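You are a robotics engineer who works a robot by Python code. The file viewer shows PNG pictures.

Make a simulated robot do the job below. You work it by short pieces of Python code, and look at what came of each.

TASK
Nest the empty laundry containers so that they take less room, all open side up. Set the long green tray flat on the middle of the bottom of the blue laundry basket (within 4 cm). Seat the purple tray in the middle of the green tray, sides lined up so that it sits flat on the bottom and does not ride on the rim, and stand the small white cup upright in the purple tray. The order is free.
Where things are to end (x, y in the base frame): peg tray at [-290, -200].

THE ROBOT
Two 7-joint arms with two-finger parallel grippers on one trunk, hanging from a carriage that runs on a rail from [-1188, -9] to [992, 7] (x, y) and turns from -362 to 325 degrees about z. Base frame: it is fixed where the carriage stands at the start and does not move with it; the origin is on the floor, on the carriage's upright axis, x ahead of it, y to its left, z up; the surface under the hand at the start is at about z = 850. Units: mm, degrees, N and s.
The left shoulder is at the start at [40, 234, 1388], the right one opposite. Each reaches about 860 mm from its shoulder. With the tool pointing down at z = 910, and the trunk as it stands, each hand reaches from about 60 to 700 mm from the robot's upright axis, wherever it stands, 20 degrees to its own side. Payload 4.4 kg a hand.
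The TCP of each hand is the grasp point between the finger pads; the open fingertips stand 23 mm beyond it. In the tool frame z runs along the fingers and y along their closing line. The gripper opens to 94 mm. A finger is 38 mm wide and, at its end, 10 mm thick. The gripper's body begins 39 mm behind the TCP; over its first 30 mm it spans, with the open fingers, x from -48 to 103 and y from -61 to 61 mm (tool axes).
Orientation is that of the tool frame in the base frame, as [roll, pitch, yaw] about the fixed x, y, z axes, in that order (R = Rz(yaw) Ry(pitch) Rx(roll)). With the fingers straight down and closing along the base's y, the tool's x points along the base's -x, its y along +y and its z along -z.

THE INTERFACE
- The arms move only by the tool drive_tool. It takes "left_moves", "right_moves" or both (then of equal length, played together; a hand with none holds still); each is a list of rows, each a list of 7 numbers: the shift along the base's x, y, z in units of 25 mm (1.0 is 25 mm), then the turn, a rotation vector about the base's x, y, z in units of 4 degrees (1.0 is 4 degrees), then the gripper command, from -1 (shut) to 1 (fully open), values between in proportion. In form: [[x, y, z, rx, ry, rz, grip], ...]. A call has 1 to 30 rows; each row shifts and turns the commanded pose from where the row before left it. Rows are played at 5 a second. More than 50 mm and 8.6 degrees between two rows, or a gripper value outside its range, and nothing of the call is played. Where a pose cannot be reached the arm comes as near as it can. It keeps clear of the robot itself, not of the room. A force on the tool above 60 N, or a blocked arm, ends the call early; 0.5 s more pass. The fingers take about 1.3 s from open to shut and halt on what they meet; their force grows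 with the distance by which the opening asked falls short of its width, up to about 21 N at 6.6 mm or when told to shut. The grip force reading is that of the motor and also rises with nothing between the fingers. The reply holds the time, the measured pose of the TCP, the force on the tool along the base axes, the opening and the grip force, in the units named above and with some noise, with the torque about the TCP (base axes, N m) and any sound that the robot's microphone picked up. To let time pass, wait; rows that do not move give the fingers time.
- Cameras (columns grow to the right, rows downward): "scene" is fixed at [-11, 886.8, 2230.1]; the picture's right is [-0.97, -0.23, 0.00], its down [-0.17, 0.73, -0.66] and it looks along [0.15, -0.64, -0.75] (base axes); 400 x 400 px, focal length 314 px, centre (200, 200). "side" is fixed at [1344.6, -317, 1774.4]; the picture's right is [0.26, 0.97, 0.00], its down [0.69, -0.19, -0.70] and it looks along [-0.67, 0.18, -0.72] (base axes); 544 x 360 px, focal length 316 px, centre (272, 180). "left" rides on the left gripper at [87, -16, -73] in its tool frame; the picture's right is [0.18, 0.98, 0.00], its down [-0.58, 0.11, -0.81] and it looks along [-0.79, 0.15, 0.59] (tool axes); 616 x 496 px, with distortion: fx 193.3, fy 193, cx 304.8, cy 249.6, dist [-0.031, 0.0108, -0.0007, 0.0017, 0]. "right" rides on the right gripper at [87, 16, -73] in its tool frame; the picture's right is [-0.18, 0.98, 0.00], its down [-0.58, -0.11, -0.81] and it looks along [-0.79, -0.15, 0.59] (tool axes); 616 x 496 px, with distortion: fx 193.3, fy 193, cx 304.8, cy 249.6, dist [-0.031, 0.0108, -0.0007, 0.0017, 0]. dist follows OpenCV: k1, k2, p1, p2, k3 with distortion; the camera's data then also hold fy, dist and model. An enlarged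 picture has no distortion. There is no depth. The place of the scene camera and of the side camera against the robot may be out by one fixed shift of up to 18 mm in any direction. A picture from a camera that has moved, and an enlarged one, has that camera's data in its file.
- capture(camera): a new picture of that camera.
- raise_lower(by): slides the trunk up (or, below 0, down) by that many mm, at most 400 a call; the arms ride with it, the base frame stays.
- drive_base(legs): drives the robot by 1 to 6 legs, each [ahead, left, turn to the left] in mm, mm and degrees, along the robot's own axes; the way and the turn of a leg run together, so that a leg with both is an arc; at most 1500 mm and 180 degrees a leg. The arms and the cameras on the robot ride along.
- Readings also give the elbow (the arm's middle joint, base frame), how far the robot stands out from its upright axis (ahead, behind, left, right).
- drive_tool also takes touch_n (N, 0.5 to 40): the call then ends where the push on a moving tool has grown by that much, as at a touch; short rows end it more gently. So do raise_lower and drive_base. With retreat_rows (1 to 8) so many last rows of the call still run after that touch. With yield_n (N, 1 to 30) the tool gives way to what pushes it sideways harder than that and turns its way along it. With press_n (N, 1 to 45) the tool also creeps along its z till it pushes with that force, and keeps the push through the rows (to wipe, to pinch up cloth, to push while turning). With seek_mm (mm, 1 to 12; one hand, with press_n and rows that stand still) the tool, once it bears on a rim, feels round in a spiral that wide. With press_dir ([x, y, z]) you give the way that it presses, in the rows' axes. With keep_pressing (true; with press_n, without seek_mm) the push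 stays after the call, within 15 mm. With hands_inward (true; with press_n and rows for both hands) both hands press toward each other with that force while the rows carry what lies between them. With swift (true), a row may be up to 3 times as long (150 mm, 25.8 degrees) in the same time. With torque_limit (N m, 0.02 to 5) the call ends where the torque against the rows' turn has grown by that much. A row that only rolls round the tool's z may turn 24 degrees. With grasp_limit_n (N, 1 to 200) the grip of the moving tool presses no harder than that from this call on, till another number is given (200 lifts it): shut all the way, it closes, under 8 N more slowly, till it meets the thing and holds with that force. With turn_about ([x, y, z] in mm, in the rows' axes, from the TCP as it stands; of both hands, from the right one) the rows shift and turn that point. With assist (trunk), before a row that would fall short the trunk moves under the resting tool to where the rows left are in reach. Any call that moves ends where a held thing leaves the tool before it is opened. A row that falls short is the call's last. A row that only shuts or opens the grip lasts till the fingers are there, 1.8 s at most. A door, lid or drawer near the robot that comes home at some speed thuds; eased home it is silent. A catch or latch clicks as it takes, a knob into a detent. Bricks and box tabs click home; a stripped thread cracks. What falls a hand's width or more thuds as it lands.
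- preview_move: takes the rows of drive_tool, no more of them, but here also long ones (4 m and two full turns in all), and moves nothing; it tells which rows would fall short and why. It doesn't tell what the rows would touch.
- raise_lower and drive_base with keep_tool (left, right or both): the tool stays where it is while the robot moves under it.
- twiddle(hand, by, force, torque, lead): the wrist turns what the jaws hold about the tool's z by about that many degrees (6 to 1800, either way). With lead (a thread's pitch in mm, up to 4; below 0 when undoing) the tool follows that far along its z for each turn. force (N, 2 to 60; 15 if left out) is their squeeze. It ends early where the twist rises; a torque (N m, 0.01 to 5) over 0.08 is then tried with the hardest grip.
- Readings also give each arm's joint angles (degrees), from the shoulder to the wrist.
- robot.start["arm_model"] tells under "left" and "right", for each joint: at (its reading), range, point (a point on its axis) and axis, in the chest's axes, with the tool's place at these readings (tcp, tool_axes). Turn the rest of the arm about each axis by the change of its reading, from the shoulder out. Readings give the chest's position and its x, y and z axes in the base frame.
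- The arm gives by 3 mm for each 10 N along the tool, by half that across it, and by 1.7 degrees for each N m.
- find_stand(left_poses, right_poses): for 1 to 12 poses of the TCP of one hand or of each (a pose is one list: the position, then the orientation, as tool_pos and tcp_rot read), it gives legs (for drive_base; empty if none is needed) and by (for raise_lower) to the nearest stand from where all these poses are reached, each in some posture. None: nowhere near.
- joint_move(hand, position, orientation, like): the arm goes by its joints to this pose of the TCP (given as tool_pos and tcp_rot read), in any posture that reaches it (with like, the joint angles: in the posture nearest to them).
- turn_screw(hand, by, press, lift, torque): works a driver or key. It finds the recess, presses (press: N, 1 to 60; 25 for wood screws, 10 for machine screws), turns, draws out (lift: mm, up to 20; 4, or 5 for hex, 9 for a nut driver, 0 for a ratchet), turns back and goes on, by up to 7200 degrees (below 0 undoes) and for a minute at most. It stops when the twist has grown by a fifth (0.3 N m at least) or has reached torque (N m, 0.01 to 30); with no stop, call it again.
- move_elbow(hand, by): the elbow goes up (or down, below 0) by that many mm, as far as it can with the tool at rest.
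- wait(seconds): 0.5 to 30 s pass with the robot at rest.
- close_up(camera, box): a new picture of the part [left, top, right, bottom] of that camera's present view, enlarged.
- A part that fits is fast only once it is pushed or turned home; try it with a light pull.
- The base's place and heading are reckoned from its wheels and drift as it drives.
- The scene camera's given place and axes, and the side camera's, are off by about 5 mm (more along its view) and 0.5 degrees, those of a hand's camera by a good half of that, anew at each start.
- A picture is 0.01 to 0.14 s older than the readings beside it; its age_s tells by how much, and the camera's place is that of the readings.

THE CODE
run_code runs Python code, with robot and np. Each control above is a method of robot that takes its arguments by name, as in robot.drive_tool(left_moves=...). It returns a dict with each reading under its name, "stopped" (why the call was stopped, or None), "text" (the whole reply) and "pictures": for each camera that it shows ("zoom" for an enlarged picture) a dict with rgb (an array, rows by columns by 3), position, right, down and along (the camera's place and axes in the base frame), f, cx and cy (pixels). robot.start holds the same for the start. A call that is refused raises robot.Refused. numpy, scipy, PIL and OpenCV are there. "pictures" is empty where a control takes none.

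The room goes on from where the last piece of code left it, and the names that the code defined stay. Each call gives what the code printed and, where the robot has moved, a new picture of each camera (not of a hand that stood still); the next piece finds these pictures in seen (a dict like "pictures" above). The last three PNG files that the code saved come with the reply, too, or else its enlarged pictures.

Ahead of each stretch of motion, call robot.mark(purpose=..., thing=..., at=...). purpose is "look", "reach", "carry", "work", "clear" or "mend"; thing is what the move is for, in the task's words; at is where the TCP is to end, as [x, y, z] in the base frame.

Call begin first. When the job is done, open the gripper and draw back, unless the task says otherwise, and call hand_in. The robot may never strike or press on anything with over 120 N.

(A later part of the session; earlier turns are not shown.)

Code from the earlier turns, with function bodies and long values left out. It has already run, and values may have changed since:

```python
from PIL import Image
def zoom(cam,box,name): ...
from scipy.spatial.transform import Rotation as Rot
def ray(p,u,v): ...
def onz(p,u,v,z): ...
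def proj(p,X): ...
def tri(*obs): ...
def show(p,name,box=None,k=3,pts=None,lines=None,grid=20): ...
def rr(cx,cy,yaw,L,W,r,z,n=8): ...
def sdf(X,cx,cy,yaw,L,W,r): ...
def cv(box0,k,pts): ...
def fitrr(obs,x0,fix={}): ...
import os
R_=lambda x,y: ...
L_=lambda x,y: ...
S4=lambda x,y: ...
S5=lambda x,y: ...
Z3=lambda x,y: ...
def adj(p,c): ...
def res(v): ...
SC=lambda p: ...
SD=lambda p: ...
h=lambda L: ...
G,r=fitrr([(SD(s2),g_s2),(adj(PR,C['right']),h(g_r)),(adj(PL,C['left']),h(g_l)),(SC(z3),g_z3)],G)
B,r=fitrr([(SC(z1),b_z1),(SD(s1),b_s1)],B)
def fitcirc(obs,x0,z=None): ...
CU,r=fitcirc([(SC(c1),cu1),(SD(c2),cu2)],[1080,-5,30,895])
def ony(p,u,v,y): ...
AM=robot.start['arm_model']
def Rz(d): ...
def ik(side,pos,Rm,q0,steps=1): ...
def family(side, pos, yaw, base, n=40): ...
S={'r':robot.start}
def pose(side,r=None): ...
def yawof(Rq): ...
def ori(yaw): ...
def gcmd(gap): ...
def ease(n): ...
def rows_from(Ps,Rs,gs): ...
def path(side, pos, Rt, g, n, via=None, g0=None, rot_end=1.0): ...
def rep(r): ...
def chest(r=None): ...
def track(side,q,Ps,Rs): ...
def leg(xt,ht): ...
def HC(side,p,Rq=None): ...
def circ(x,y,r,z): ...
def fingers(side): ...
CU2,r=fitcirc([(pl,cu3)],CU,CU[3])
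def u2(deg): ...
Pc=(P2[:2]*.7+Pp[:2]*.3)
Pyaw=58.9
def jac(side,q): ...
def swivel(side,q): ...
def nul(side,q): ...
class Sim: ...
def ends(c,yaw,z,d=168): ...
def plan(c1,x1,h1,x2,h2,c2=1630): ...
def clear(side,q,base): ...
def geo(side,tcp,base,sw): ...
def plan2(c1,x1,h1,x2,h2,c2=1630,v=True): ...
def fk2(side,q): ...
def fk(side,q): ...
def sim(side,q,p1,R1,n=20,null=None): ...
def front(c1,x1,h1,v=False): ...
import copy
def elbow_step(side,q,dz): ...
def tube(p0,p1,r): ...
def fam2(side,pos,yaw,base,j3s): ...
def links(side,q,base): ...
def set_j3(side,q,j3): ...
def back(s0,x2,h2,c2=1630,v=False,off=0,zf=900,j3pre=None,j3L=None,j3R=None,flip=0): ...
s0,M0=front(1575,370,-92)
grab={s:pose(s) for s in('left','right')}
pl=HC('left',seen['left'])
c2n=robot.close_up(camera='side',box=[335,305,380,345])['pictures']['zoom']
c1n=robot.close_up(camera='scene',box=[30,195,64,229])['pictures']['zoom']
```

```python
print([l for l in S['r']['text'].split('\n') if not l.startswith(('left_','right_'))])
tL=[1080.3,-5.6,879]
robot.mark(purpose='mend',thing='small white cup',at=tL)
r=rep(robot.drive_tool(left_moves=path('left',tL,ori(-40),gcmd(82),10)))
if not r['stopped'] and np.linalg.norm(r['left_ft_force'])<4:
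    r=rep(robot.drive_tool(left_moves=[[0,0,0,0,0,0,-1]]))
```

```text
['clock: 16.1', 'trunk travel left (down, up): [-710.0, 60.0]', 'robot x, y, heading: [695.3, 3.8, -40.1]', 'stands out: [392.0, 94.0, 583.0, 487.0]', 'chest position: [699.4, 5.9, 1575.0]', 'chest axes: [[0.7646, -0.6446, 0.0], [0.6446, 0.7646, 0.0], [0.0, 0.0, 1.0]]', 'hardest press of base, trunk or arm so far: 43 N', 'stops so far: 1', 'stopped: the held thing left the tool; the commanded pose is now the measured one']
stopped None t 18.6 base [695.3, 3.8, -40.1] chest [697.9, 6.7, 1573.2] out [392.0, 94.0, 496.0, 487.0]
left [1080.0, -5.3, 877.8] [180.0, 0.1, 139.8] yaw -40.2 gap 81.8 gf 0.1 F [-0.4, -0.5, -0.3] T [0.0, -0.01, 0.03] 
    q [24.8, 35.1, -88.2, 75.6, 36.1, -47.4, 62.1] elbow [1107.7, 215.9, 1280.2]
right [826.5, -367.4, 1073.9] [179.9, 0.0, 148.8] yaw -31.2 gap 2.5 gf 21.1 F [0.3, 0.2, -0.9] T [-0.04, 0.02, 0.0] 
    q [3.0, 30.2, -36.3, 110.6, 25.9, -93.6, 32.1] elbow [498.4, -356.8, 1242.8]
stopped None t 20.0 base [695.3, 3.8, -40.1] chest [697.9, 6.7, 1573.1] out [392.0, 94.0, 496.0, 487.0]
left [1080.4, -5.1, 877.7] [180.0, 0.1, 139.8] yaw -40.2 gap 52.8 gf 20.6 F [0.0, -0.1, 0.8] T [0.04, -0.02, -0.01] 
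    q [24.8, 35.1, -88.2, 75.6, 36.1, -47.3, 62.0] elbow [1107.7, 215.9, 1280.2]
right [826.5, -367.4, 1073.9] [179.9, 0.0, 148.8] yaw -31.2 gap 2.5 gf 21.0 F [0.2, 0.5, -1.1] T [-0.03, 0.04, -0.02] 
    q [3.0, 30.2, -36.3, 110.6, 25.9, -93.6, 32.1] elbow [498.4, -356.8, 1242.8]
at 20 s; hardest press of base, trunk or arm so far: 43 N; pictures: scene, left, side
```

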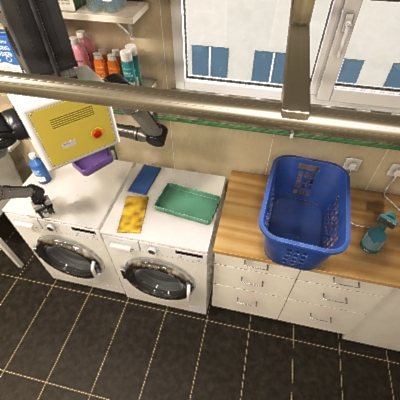

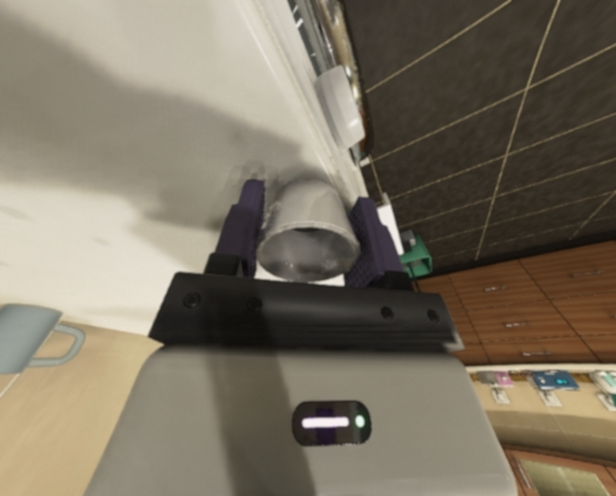

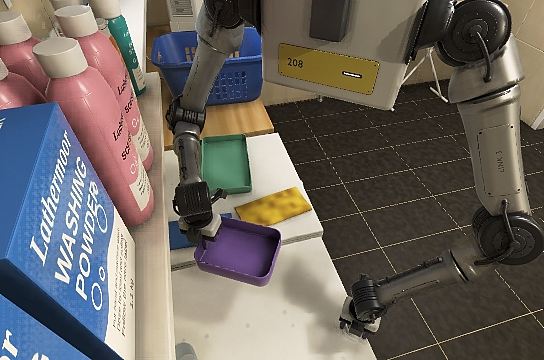

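```python
before=seen['left'];grabL=pose('left')
robot.mark(purpose='carry',thing='small white cup',at=[1026,-20,990])
r=rep(robot.drive_tool(left_moves=[[0,0,.15,0,0,0,-1],[0,-.04,.35,0,0,0,-1],[-.05,-.08,.4,0,0,0,-1]]))
a_=r['pictures']['left']['rgb'][140:310,200:420];b_=before['rgb'][140:310,200:420]
Image.fromarray(np.hstack([b_,a_])).resize((1320,510),Image.BICUBIC).save('a.png')
```

```text
stopped None t 21.1 base [695.3, 3.8, -40.1] chest [697.9, 6.7, 1573.5] out [392.0, 94.0, 509.0, 487.0]
left [1079.6, -8.8, 899.8] [179.9, 0.1, 139.8] yaw -40.2 gap 52.8 gf 21.1 F [0.3, -0.8, -0.5] T [0.04, 0.01, -0.06] 
    q [26.4, 37.5, -89.1, 81.5, 35.8, -50.4, 64.5] elbow [1120.2, 219.8, 1287.8]
right [826.4, -367.4, 1073.8] [-180.0, 0.0, 148.8] yaw -31.2 gap 2.5 gf 21.2 F [-0.6, 0.8, -0.6] T [-0.07, 0.0, 0.02] 
    q [3.0, 30.2, -36.3, 110.5, 25.9, -93.5, 32.1] elbow [498.4, -356.8, 1242.8]
Traceback (most recent call last):
  File "code32", line 5, in <module>
    a_=r['pictures']['left']['rgb'][140:310,200:420];b_=before['rgb'][140:310,200:420]
       ~~~~~~~~~~~~~^^^^^^^^
KeyError: 'left'
at 21 s; hardest press of base, trunk or arm so far: 43 N; pictures: scene, left, side
```

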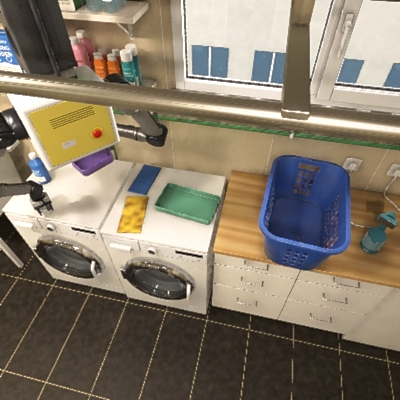

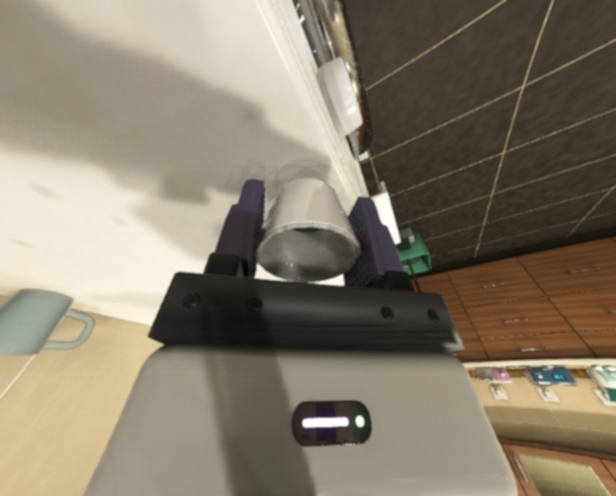

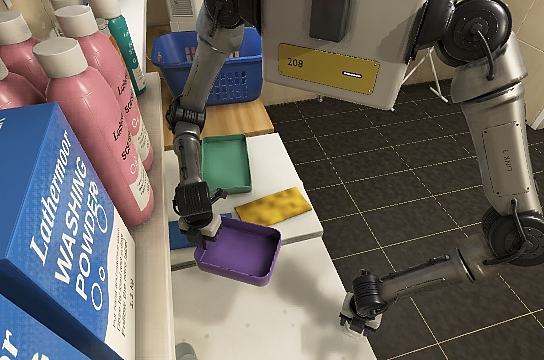

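```python
robot.mark(purpose='carry',thing='small white cup',at=[1026,-15,975])
r=rep(robot.drive_tool(left_moves=path('left',[1026,-15,975],ori(-40),-1,5,via=[[1075,-12,955]])))
if not r['stopped']:
    s=Sim();m=s.base('drive',[370,-92,s.b[2]])
    if min(v.min() for v in m.values())>15:
        robot.mark(purpose='carry',thing='purple tray and small white cup',at=[156,-325,1074])
        r=rep(robot.drive_base(legs=[leg(366,-92)]))
```

```text
stopped None t 22.5 base [695.3, 3.8, -40.1] chest [697.9, 6.7, 1573.5] out [392.0, 94.0, 531.0, 487.0]
left [1025.1, -14.8, 977.3] [179.8, 0.1, 139.9] yaw -40.1 gap 52.8 gf 21.5 F [0.8, 1.4, -0.7] T [-0.01, 0.02, 0.01] 
    q [25.3, 42.0, -87.6, 102.3, 29.9, -64.6, 74.1] elbow [1126.7, 248.0, 1302.9]
right [826.5, -367.4, 1073.9] [179.9, 0.0, 148.8] yaw -31.2 gap 2.5 gf 21.2 F [-0.5, 0.2, -1.7] T [-0.07, 0.02, -0.03] 
    q [3.0, 30.2, -36.3, 110.5, 25.9, -93.5, 32.1] elbow [498.4, -356.8, 1242.8]
drive base [ 370.   -92.  1573.5] arm-arm 299
    left [ 556. -269.  977.] q [ 25.  42. -88. 102.  30. -65.  74.] elb [ 826. -185. 1304.] clear b/w/s [596. 239. 143.]
    right [ 156. -331. 1073.] q [  3.  30. -36. 110.  26. -94.  32.] elb [ -39.  -68. 1242.] clear b/w/s [ 39. 113.  22.]
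stopped None t 25.3 base [369.6, 1.5, -92.4] chest [370.4, 2.6, 1573.5] out [392.0, 94.0, 532.0, 486.0]
left [554.2, -266.3, 977.0] [179.9, 0.1, 87.5] yaw -92.5 gap 52.8 gf 20.9 F [-0.3, 0.6, -0.9] T [-0.04, 0.02, -0.05] 
    q [25.3, 42.0, -87.6, 102.3, 29.9, -64.6, 74.1] elbow [825.7, -185.4, 1301.5]
right [155.1, -326.4, 1071.6] [179.9, -0.1, 96.6] yaw -83.4 gap 2.5 gf 20.6 F [0.4, 0.7, -0.1] T [0.01, 0.07, -0.02] 
    q [3.0, 30.2, -36.3, 110.5, 25.9, -93.6, 32.1] elbow [-36.8, -63.5, 1244.1]
at 25 s; hardest press of base, trunk or arm so far: 43 N; pictures: scene, right, left, side
```

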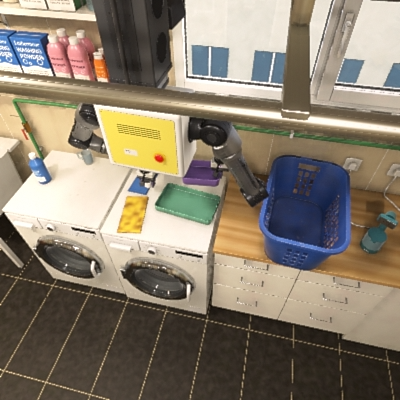

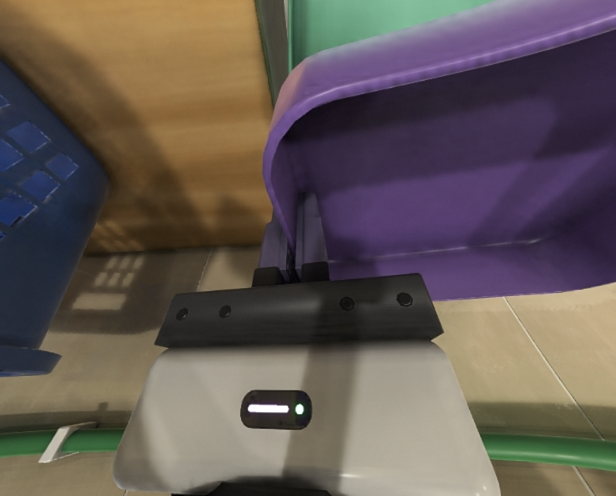

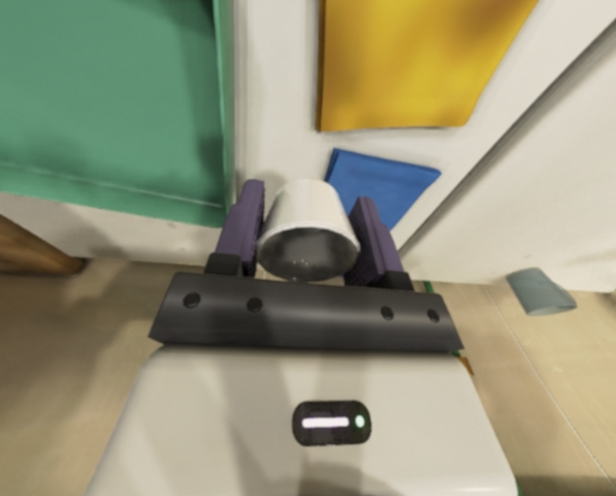

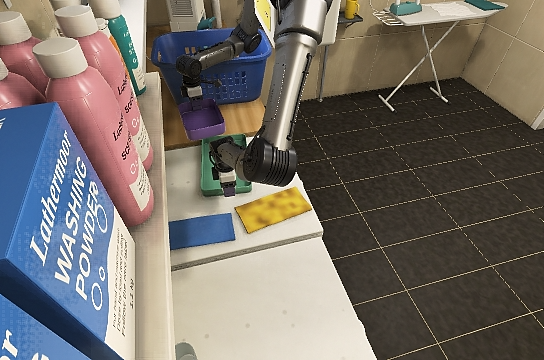

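```python
def held(Pts,g,now):return now[0]+(now[1]*g[1].inv()).apply(np.array(Pts)-g[0])
Ptop=rr(*Pc,Pyaw,198.3,148,23.6,899);Pbot=rr(*Pc,Pyaw,192,142,21,850)
Lp=[held(X,grab['right'],pose('right')) for X in(Ptop,Pbot)]
za=robot.close_up(camera='side',box=[165,80,285,200])['pictures']['zoom']
show(SD(za),'a',[90,0,454,360],k=2.7,lines=Lp+[rr(*G)])
zb=robot.close_up(camera='scene',box=[135,145,235,235])['pictures']['zoom']
show(SC(zb),'b',k=2.5,lines=Lp+[rr(*G)])
pl=HC('left',seen['left']);pr=HC('right',seen['right'])
vis=lambda p,X:X[((X-p['position'])@p['along'])>0.45*np.linalg.norm(X-p['position'],axis=1)]
show(pl,'c1',[0,0,400,300],2,pts=vis(pl,rr(*G)));show(pr,'c2',[216,0,616,300],2,pts=np.vstack([vis(pr,rr(*G)),vis(pr,Lp[0])]))
Image.fromarray(np.hstack([np.array(Image.open('c1.png')),np.array(Image.open('c2.png'))])).save('c.png');os.remove('c1.png');os.remove('c2.png')
```

```text
at 25 s; hardest press of base, trunk or arm so far: 43 N; pictures: a.png, b.png, c.png
```

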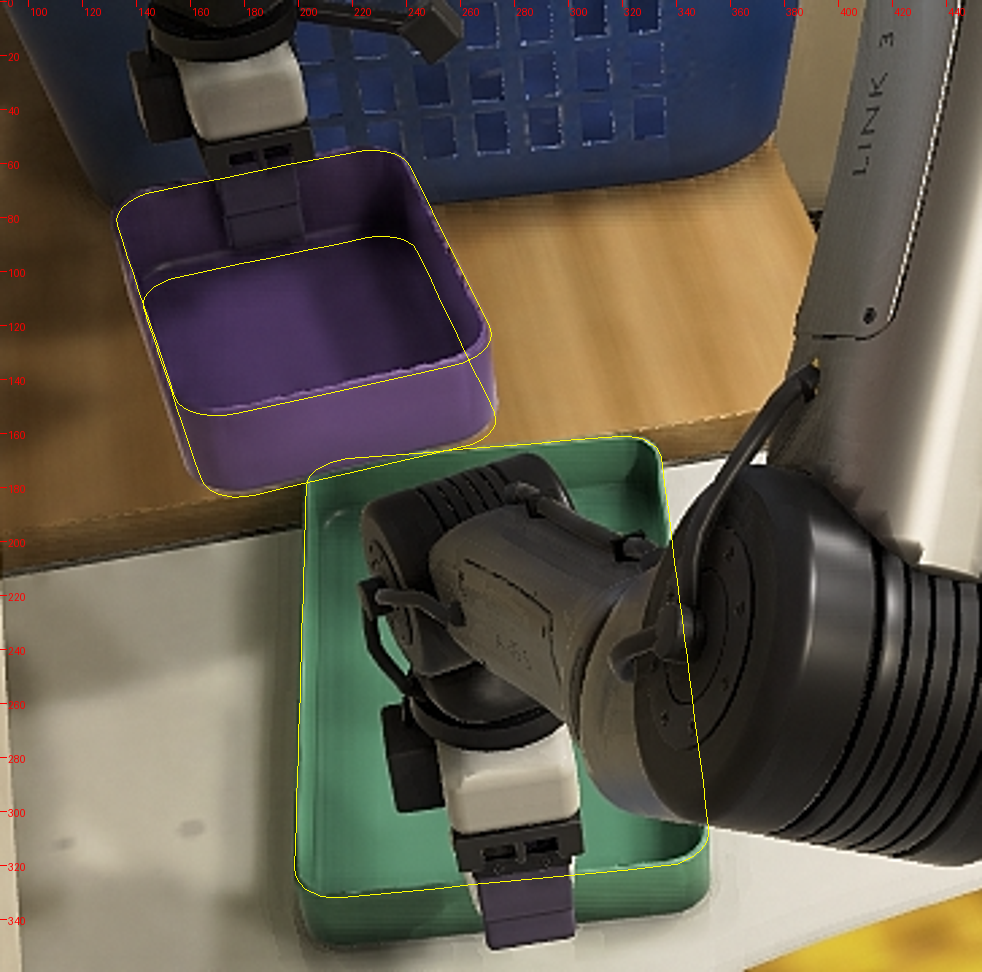

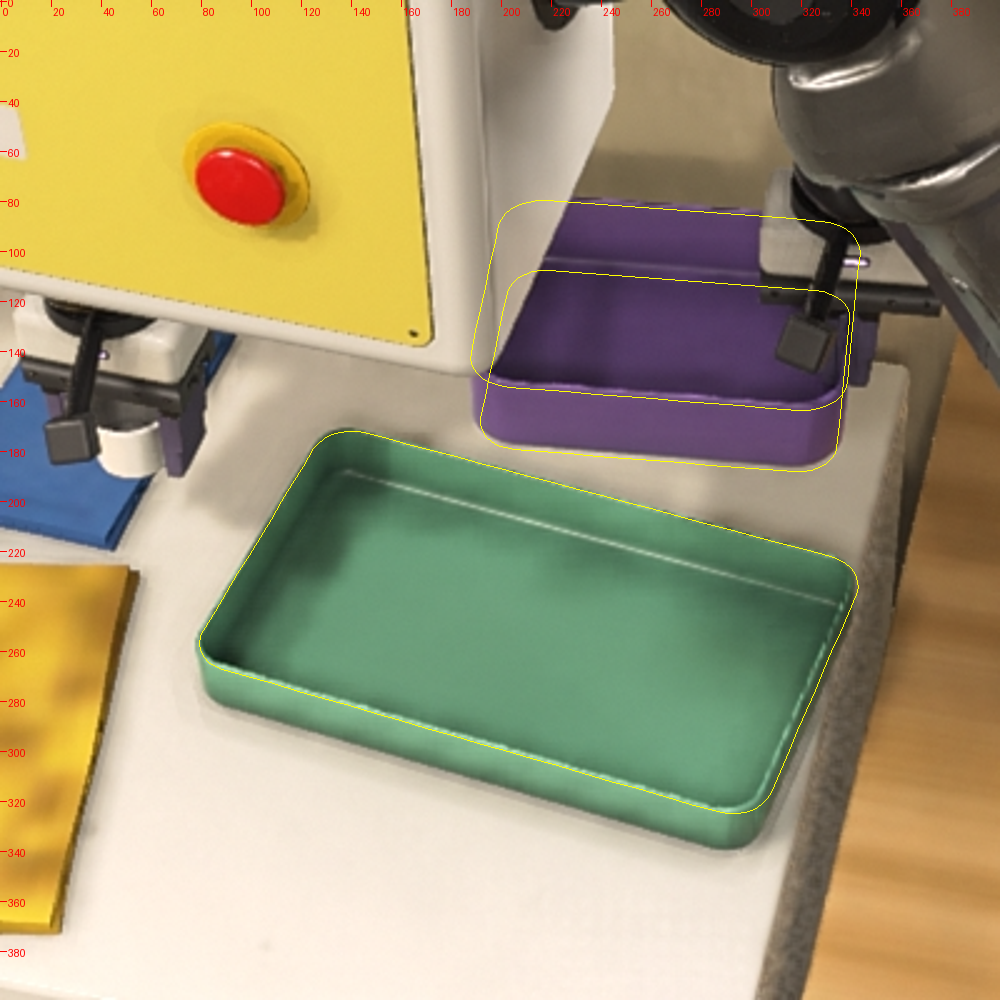

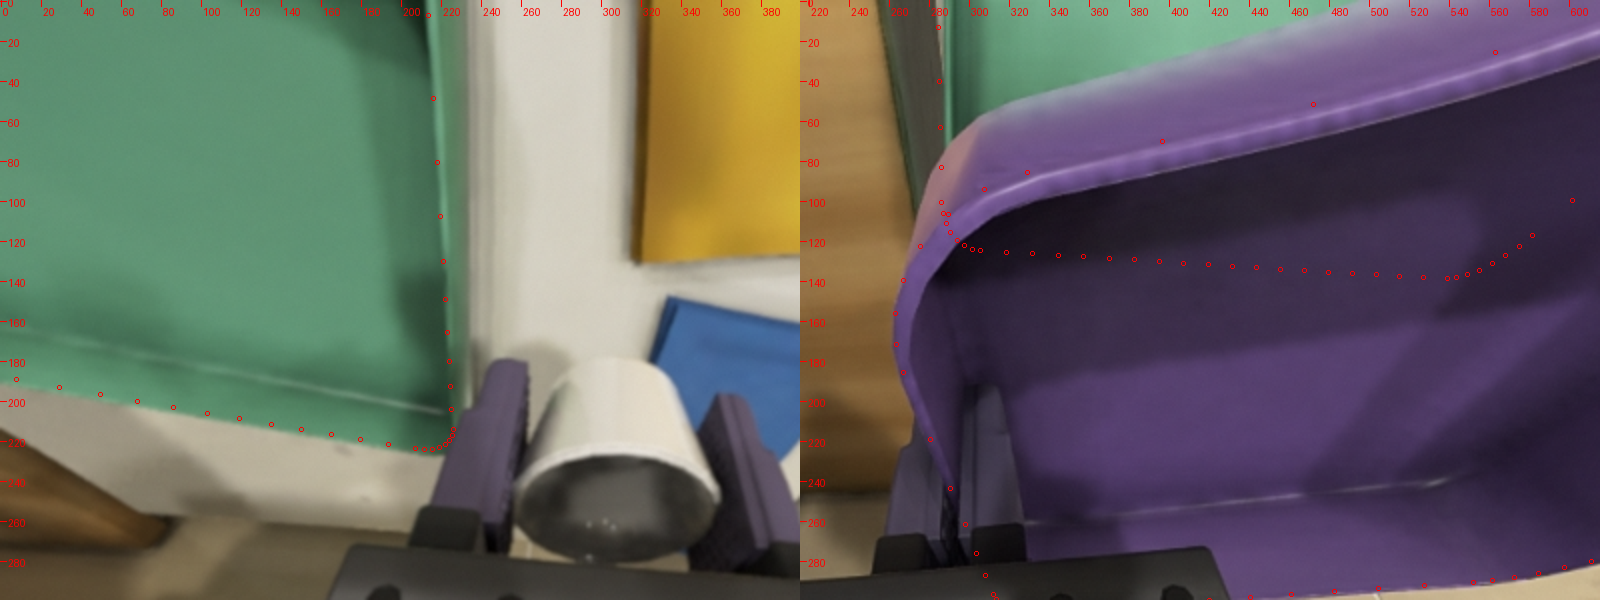

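```python
G[0]=318.2;G[1]=-251.6;G[3]=337.5
gy=G[2];ty=gy-90
off=(ori(ty)*grab['right'][1].inv()).apply(np.r_[Pc,0]-np.r_[grab['right'][0][:2],0])[:2]
yawR=ty+(yawof(grab['right'][1])-(Pyaw-90))
pp=G[:2]-off+[0,1.5];print(off,pp,yawR)
rows=path('right',[*pp,900],ori(yawR),-1,11,via=[[*pp,1030],[*pp,980]],rot_end=.65)
P_=pose('right')[0]+np.cumsum(np.array(rows)[:,:3]*25,0);print(P_[-6:])
s=Sim();m=s.arms('sim',right=[(p,yawR) for p in P_[[3,6,10]]])
pv=robot.preview_move(right_moves=rows)['text'];print(pv)
if pv.startswith('every') and m['right'].min()>15:
    robot.mark(purpose='carry',thing='purple tray',at=[float(pp[0]),float(pp[1]),888])
    r=rep(robot.drive_tool(right_moves=rows))
    if not r['stopped']:
        r=rep(robot.drive_tool(right_moves=[[0,0,-.16,0,0,0,-1]]*2+[[0,0,-.1,0,0,0,-1]]*3,touch_n=3))
```

```text
[ 96.6 -11.2] [ 221.6 -238.9] -97.04520694210201
[[ 214.1 -248.7  997.1]
 [ 219.  -242.3  971.9]
 [ 220.9 -239.7  947.8]
 [ 221.5 -239.   927. ]
 [ 221.6 -238.9  910.9]
 [ 221.6 -238.9  900. ]]
sim base [ 370.4  -92.4 1573.5] arm-arm 227
    right [ 222. -239.  900.] q [ -6.  18. -42.  85.   9. -69.  46.] elb [  43.   -8. 1210.] clear b/w/s [ 37. 196. 349.]
every row is in reach
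stopped None t 28.0 base [369.2, 1.4, -92.4] chest [369.9, 3.0, 1574.1] out [310.0, 94.0, 531.0, 407.0]
left [553.1, -267.1, 977.8] [-180.0, 0.1, 87.5] yaw -92.5 gap 52.8 gf 21.0 F [-0.1, -0.5, -0.9] T [0.01, 0.03, 0.04] 
    q [25.3, 42.0, -87.6, 102.3, 29.9, -64.6, 74.1] elbow [824.8, -184.6, 1305.2]
right [219.9, -239.2, 900.8] [-179.9, 0.4, 82.9] yaw -97.1 gap 2.5 gf 20.8 F [-0.7, 1.6, -0.5] T [0.02, 0.04, 0.03] 
    q [-6.7, 17.2, -41.4, 85.3, 8.5, -68.9, 45.2] elbow [45.6, -5.2, 1209.2]
stopped stopped in row 5 (right hand): the force on the tool changed by as much as was asked; the commanded pose now lies on the row's line, as far along as the tool got t 29.6 base [369.2, 1.4, -92.4] chest [369.9, 2.9, 1574.0] out [310.0, 94.0, 531.0, 402.0]
left [553.2, -267.2, 977.7] [-180.0, 0.1, 87.5] yaw -92.5 gap 52.8 gf 20.6 F [0.1, 0.0, -1.0] T [-0.01, 0.03, -0.01] 
    q [25.3, 42.0, -87.6, 102.3, 29.9, -64.6, 74.1] elbow [824.8, -184.6, 1305.2]
right [220.2, -238.9, 887.9] [-180.0, 0.1, 83.0] yaw -97.0 gap 2.5 gf 20.8 F [-0.6, -0.6, 0.4] T [0.06, 0.02, 0.02] 
    q [-6.2, 16.4, -41.4, 82.0, 8.6, -66.6, 44.6] elbow [50.1, -5.8, 1208.3]
at 30 s; hardest press of base, trunk or arm so far: 43 N; pictures: scene, right, side
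```

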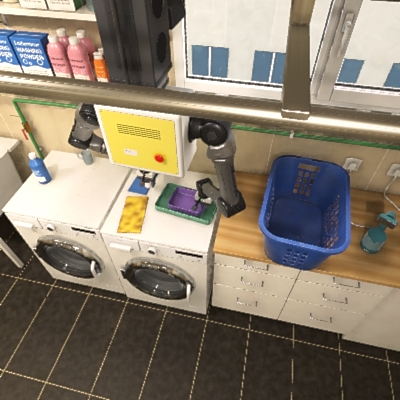

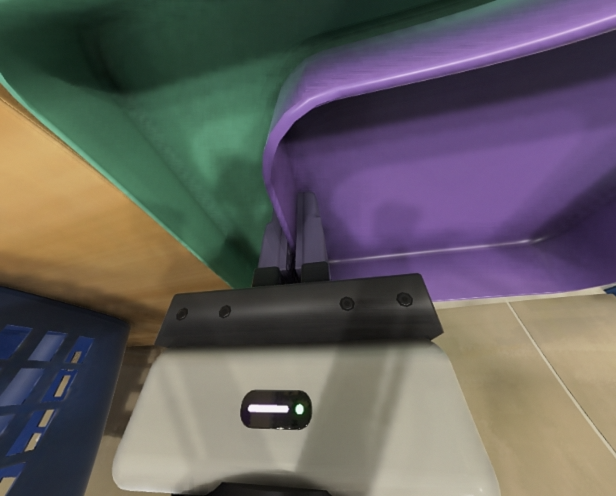

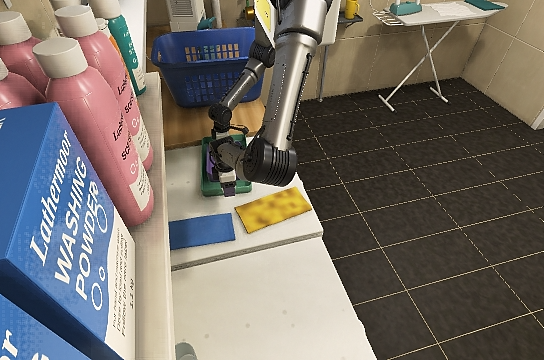

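```python
eL,eR=ends(G,gy,886,166.3);print(eL,eR)
robot.mark(purpose='clear',thing='purple tray',at=[220,-239,935])
r=rep(robot.drive_tool(right_moves=[[0,0,0,0,0,0,gcmd(30)]]))
p0=pose('right')[0]
def poly(side,pts,Rt,gs):
    p0,R0=pose(side);Ps=[p0]+[np.array(p,float) for p in pts];n=len(pts);rv=(Rt*R0.inv()).as_rotvec()
    return [[float(x) for x in row] for row in rows_from(Ps,[Rot.from_rotvec(rv*t)*R0 for t in ease(n)],gs if isinstance(gs,list) else [gs]*n)]
def mix(a,b,t,z):return [*(np.array(a[:2])*(1-t)+np.array(b[:2])*t),z]
ptsR=[mix(p0,eR,t,z) for t,z in[(0,898),(0,918),(.06,938),(.3,947),(.65,945),(.92,935),(1,922),(1,908),(1,896),(1,889),(1,886)]]
pc=[G[0],G[1]];l0=pose('left')[0]
ptsL=[mix(l0,pc,t,z) for t,z in[(.03,977),(.1,977),(.22,976),(.37,974),(.54,970),(.71,964),(.86,955),(.96,941),(1,923),(1,906),(1,896)]]
rR=poly('right',ptsR,ori(ty),gcmd(30));rL=poly('left',ptsL,ori(ty),-1)
s=Sim();m=s.arms('sim',right=[(p,ty) for p in ptsR],left=[(p,ty) for p in ptsL])
pv=robot.preview_move(right_moves=rR,left_moves=rL)['text'];print(pv)
if pv.startswith('every') and min(v.min() for v in m.values())>15:
    robot.mark(purpose='carry',thing='small white cup (right hand reaches for the green tray)',at=[float(G[0]),float(G[1]),886])
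    r=rep(robot.drive_tool(right_moves=rR,left_moves=rL))
```

```text
[np.float64(483.27973113728626), np.float64(-271.70901210008265), 886] [np.float64(153.1202688627137), np.float64(-231.49098789991734), 886]
stopped None t 30.6 base [369.2, 1.4, -92.4] chest [369.9, 2.9, 1574.1] out [310.0, 94.0, 531.0, 402.0]
left [553.3, -267.2, 977.8] [-180.0, 0.1, 87.5] yaw -92.5 gap 52.8 gf 21.5 F [0.3, 0.8, -0.1] T [-0.02, 0.0, -0.01] 
    q [25.3, 42.0, -87.6, 102.3, 29.9, -64.6, 74.1] elbow [824.8, -184.6, 1305.2]
right [220.2, -238.9, 887.9] [-180.0, 0.2, 83.0] yaw -97.0 gap 29.5 gf 0.1 F [0.2, -0.6, -0.5] T [0.02, 0.03, 0.0] 
    q [-6.2, 16.4, -41.4, 82.0, 8.6, -66.5, 44.6] elbow [50.1, -5.8, 1208.3]
sim base [ 369.9  -92.4 1574.1] arm-arm 51
    right [ 153. -231.  886.] q [ -8.  23. -38.  84.  14. -63.  41.] elb [   6.    3. 1222.] clear b/w/s [ 43. 267. 376.]
    left [ 318. -252.  896.] q [ 23.   4. -91.  66.  26. -64.  74.] elb [ 592. -195. 1228.] clear b/w/s [360. 239. 136.]
every row is in reach
stopped None t 33.3 base [369.2, 1.4, -92.4] chest [369.9, 2.9, 1574.2] out [305.0, 94.0, 302.0, 443.0]
left [318.7, -251.8, 894.2] [180.0, 0.1, 83.3] yaw -96.7 gap 52.8 gf 21.3 F [0.1, -0.5, -1.2] T [-0.03, 0.01, 0.0] 
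    q [22.4, 4.0, -89.6, 65.2, 25.1, -63.7, 73.6] elbow [587.8, -187.4, 1226.0]
right [154.1, -231.8, 886.1] [-180.0, 0.2, 83.0] yaw -97.0 gap 29.5 gf 0.1 F [0.5, 0.4, 0.3] T [0.01, 0.01, 0.0] 
    q [-8.6, 22.7, -37.7, 83.9, 13.5, -63.3, 40.2] elbow [10.2, 4.0, 1219.3]
at 33 s; hardest press of base, trunk or arm so far: 43 N; pictures: scene, right, left, side
```

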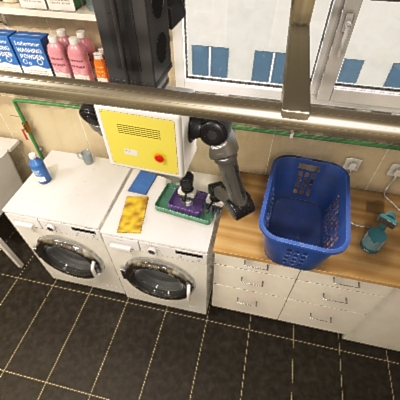

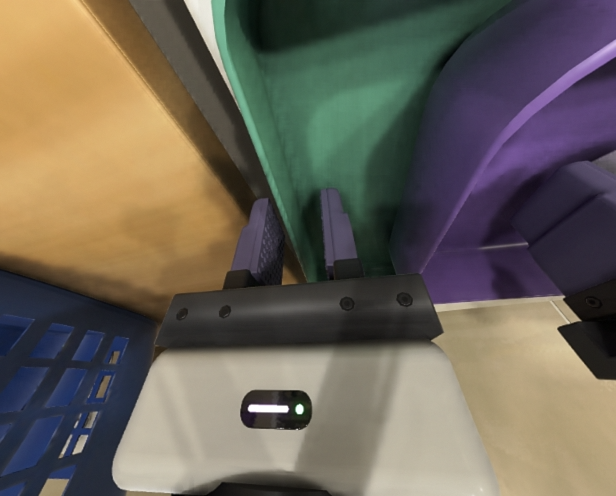

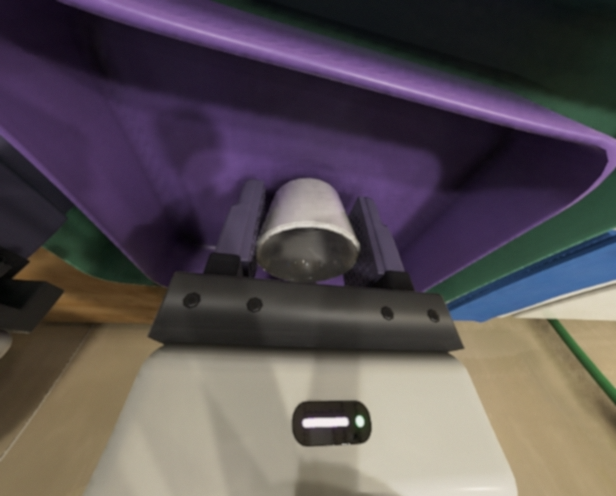

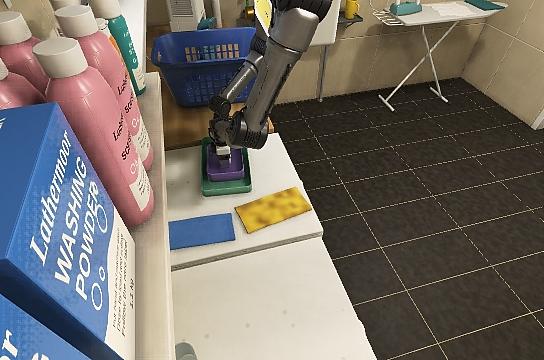

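```python
robot.mark(purpose='carry',thing='small white cup',at=[float(G[0]),float(G[1]),886])
r=rep(robot.drive_tool(left_moves=[[0,0,-.14,0,0,0,-1]]+[[0,0,-.1,0,0,0,-1]]*4,touch_n=3))
z=r['left_tool_pos'][2]
if r['stopped'] and 882<z<889:
    robot.mark(purpose='clear',thing='small white cup',at=[float(G[0]),float(G[1]),945])
    r=rep(robot.drive_tool(left_moves=[[0,0,0,0,0,0,gcmd(74)]]))
    p0=pose('left')[0]
    pts=[mix(p0,eL,t,z) for t,z in[(0,896),(0,915),(.03,936),(.15,948),(.35,951),(.58,951),(.79,948),(.94,939),(1,924),(1,909),(1,896),(1,889),(1,886)]]
    gs=[gcmd(74)]*2+[gcmd(30)]*11
    rL=poly('left',pts,ori(ty),gs);pv=robot.preview_move(left_moves=rL)['text'];print(pv)
    if pv.startswith('every'):
        robot.mark(purpose='reach',thing='long green tray',at=[float(x) for x in eL])
        r=rep(robot.drive_tool(left_moves=rL))
```

```text
stopped stopped in row 5 (left hand): the force on the tool changed by as much as was asked; the commanded pose now lies on the row's line, as far along as the tool got t 34.8 base [369.2, 1.4, -92.4] chest [369.9, 2.9, 1574.1] out [305.0, 94.0, 299.0, 444.0]
left [317.6, -251.7, 886.7] [180.0, 0.1, 83.3] yaw -96.7 gap 52.8 gf 20.4 F [0.1, 0.4, -0.3] T [-0.01, -0.01, -0.02] 
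    q [22.0, 3.0, -89.4, 62.5, 25.0, -62.0, 72.9] elbow [584.9, -189.0, 1223.7]
right [153.8, -231.7, 886.1] [-180.0, 0.2, 83.0] yaw -97.0 gap 29.5 gf 0.1 F [-0.8, -0.3, -0.7] T [-0.01, -0.02, -0.01] 
    q [-8.6, 22.7, -37.7, 83.9, 13.5, -63.4, 40.2] elbow [10.2, 4.0, 1219.3]
stopped None t 35.6 base [369.2, 1.4, -92.4] chest [369.9, 2.9, 1574.1] out [306.0, 94.0, 299.0, 444.0]
left [317.4, -252.8, 885.5] [180.0, 0.1, 83.3] yaw -96.7 gap 73.8 gf 0.0 F [0.2, -0.1, -0.1] T [0.02, -0.04, 0.01] 
    q [22.0, 3.0, -89.4, 62.4, 25.1, -62.0, 72.7] elbow [581.5, -186.7, 1226.6]
right [153.8, -231.6, 886.1] [-180.0, 0.2, 83.0] yaw -97.0 gap 29.5 gf 0.1 F [-0.1, 0.2, -0.5] T [-0.03, 0.02, -0.03] 
    q [-8.6, 22.7, -37.7, 83.9, 13.5, -63.4, 40.2] elbow [10.2, 4.0, 1219.3]
every row is in reach
stopped None t 38.5 base [369.2, 1.4, -92.4] chest [369.9, 2.9, 1574.4] out [317.0, 94.0, 439.0, 443.0]
left [484.8, -271.0, 886.9] [-179.8, 0.1, 82.8] yaw -97.2 gap 29.8 gf 0.1 F [0.5, -0.4, 0.0] T [0.01, 0.01, 0.0] 
    q [21.9, 25.5, -87.4, 78.6, 27.5, -57.1, 67.1] elbow [730.1, -187.9, 1248.2]
right [153.8, -231.7, 886.1] [-180.0, 0.2, 83.0] yaw -97.0 gap 29.5 gf 0.0 F [0.6, 0.4, -0.7] T [0.01, 0.0, -0.05] 
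    q [-8.6, 22.7, -37.7, 83.8, 13.5, -63.3, 40.2] elbow [10.2, 4.0, 1219.3]
at 39 s; hardest press of base, trunk or arm so far: 43 N; pictures: scene, left, side
```

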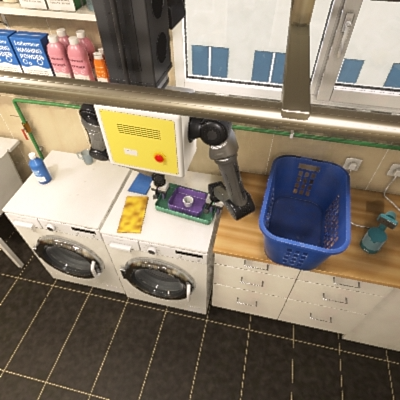

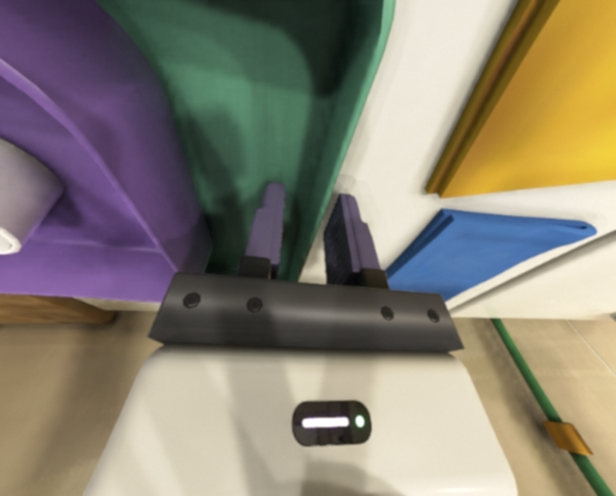

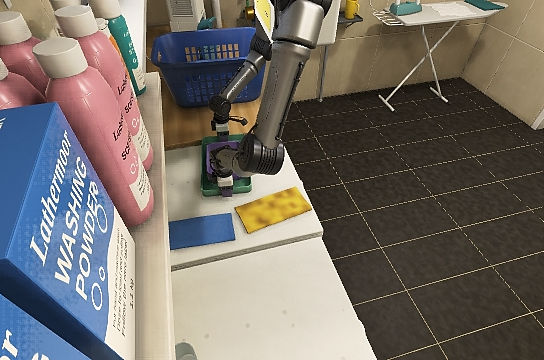

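```python
pl=HC('left',robot.capture(camera='left')['pictures']['left']);pr=HC('right',robot.capture(camera='right')['pictures']['right'])
def midline(side):
    p,Rq=pose(side);return np.array([[*(p+Rq.apply([x,0,0]))[:2],889] for x in np.linspace(-40,70,12)])
show(pl,'c1',[200,0,420,300],3,lines=[midline('left')]+fingers('left'));show(pr,'c2',[180,0,400,300],3,lines=[midline('right')]+fingers('right'))
Image.fromarray(np.hstack([np.array(Image.open('c1.png')),np.array(Image.open('c2.png'))])).save('c.png');os.remove('c1.png');os.remove('c2.png')
zb=robot.close_up(camera='scene',box=[148,165,228,235])['pictures']['zoom']
show(SC(zb),'b',k=2.5,lines=[rr(*G),rr(G[0],G[1],gy,198.3,148,23.6,903),circ(G[0],G[1],28,897.5)])
```

```text
at 39 s; hardest press of base, trunk or arm so far: 43 N; pictures: c.png, b.png
```

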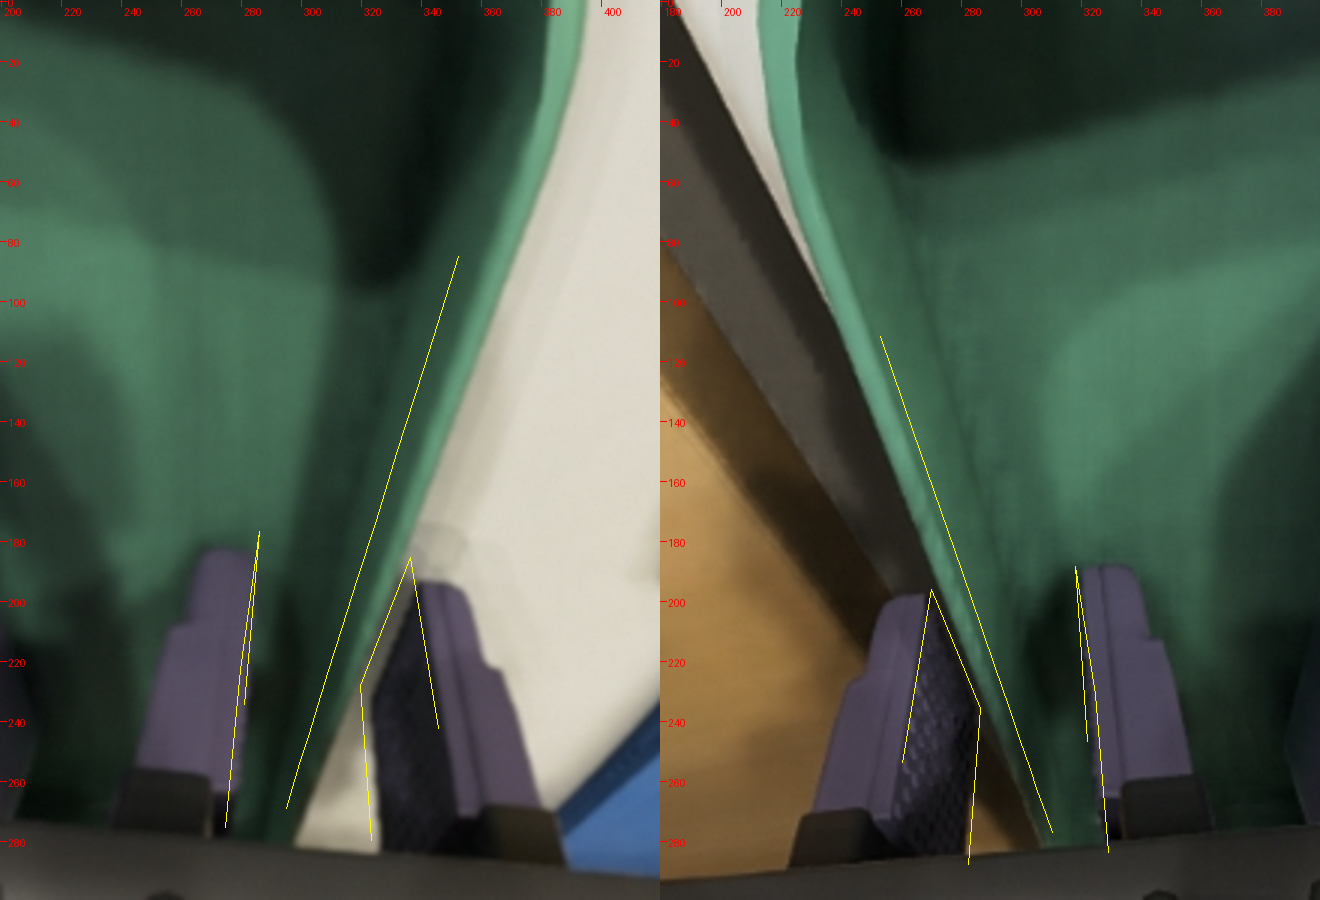

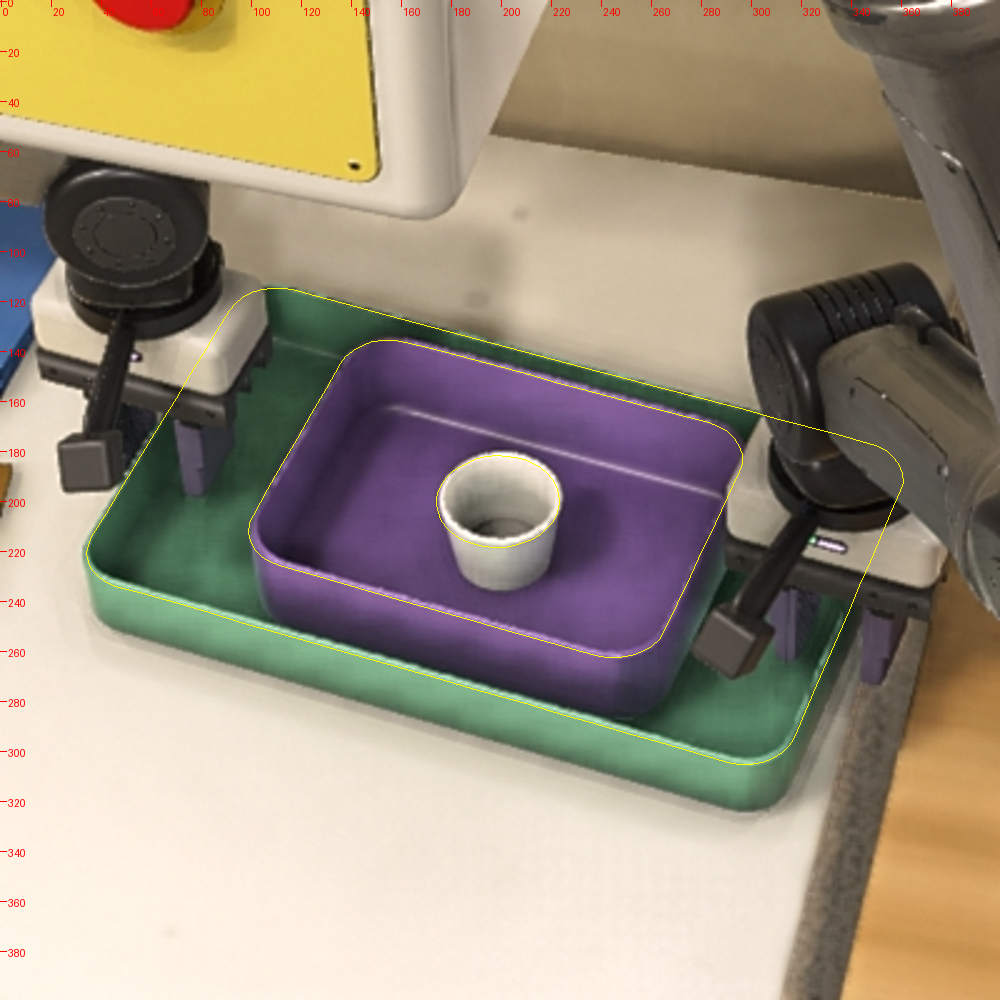

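```python
d=u2(gy)
robot.mark(purpose='reach',thing='long green tray',at=[float(x) for x in eL])
r=rep(robot.drive_tool(left_moves=[[float(d[0]*2/25),float(d[1]*2/25),-.03,0,0,0,gcmd(16)],[0,0,0,0,0,0,-1]],right_moves=[[float(-d[0]*1.6/25),float(-d[1]*1.6/25),0,0,0,0,gcmd(16)],[0,0,0,0,0,0,-1]]))
```

```text
stopped None t 39.4 base [369.2, 1.4, -92.4] chest [369.9, 2.9, 1574.4] out [317.0, 94.0, 440.0, 445.0]
left [486.7, -270.5, 886.4] [-179.8, 0.1, 82.8] yaw -97.2 gap 2.6 gf 20.8 F [-0.4, 0.0, -0.1] T [0.07, -0.01, 0.0] 
    q [21.9, 25.6, -87.4, 78.4, 27.6, -56.9, 66.9] elbow [728.9, -185.5, 1248.2]
right [151.4, -230.7, 885.8] [-180.0, 0.2, 82.9] yaw -97.1 gap 2.7 gf 21.3 F [-1.7, -1.1, 0.5] T [0.04, -0.05, 0.01] 
    q [-8.7, 22.9, -37.6, 83.9, 13.6, -63.2, 40.1] elbow [7.3, 7.0, 1218.9]
at 39 s; hardest press of base, trunk or arm so far: 43 N; pictures: scene, right, left, side
```

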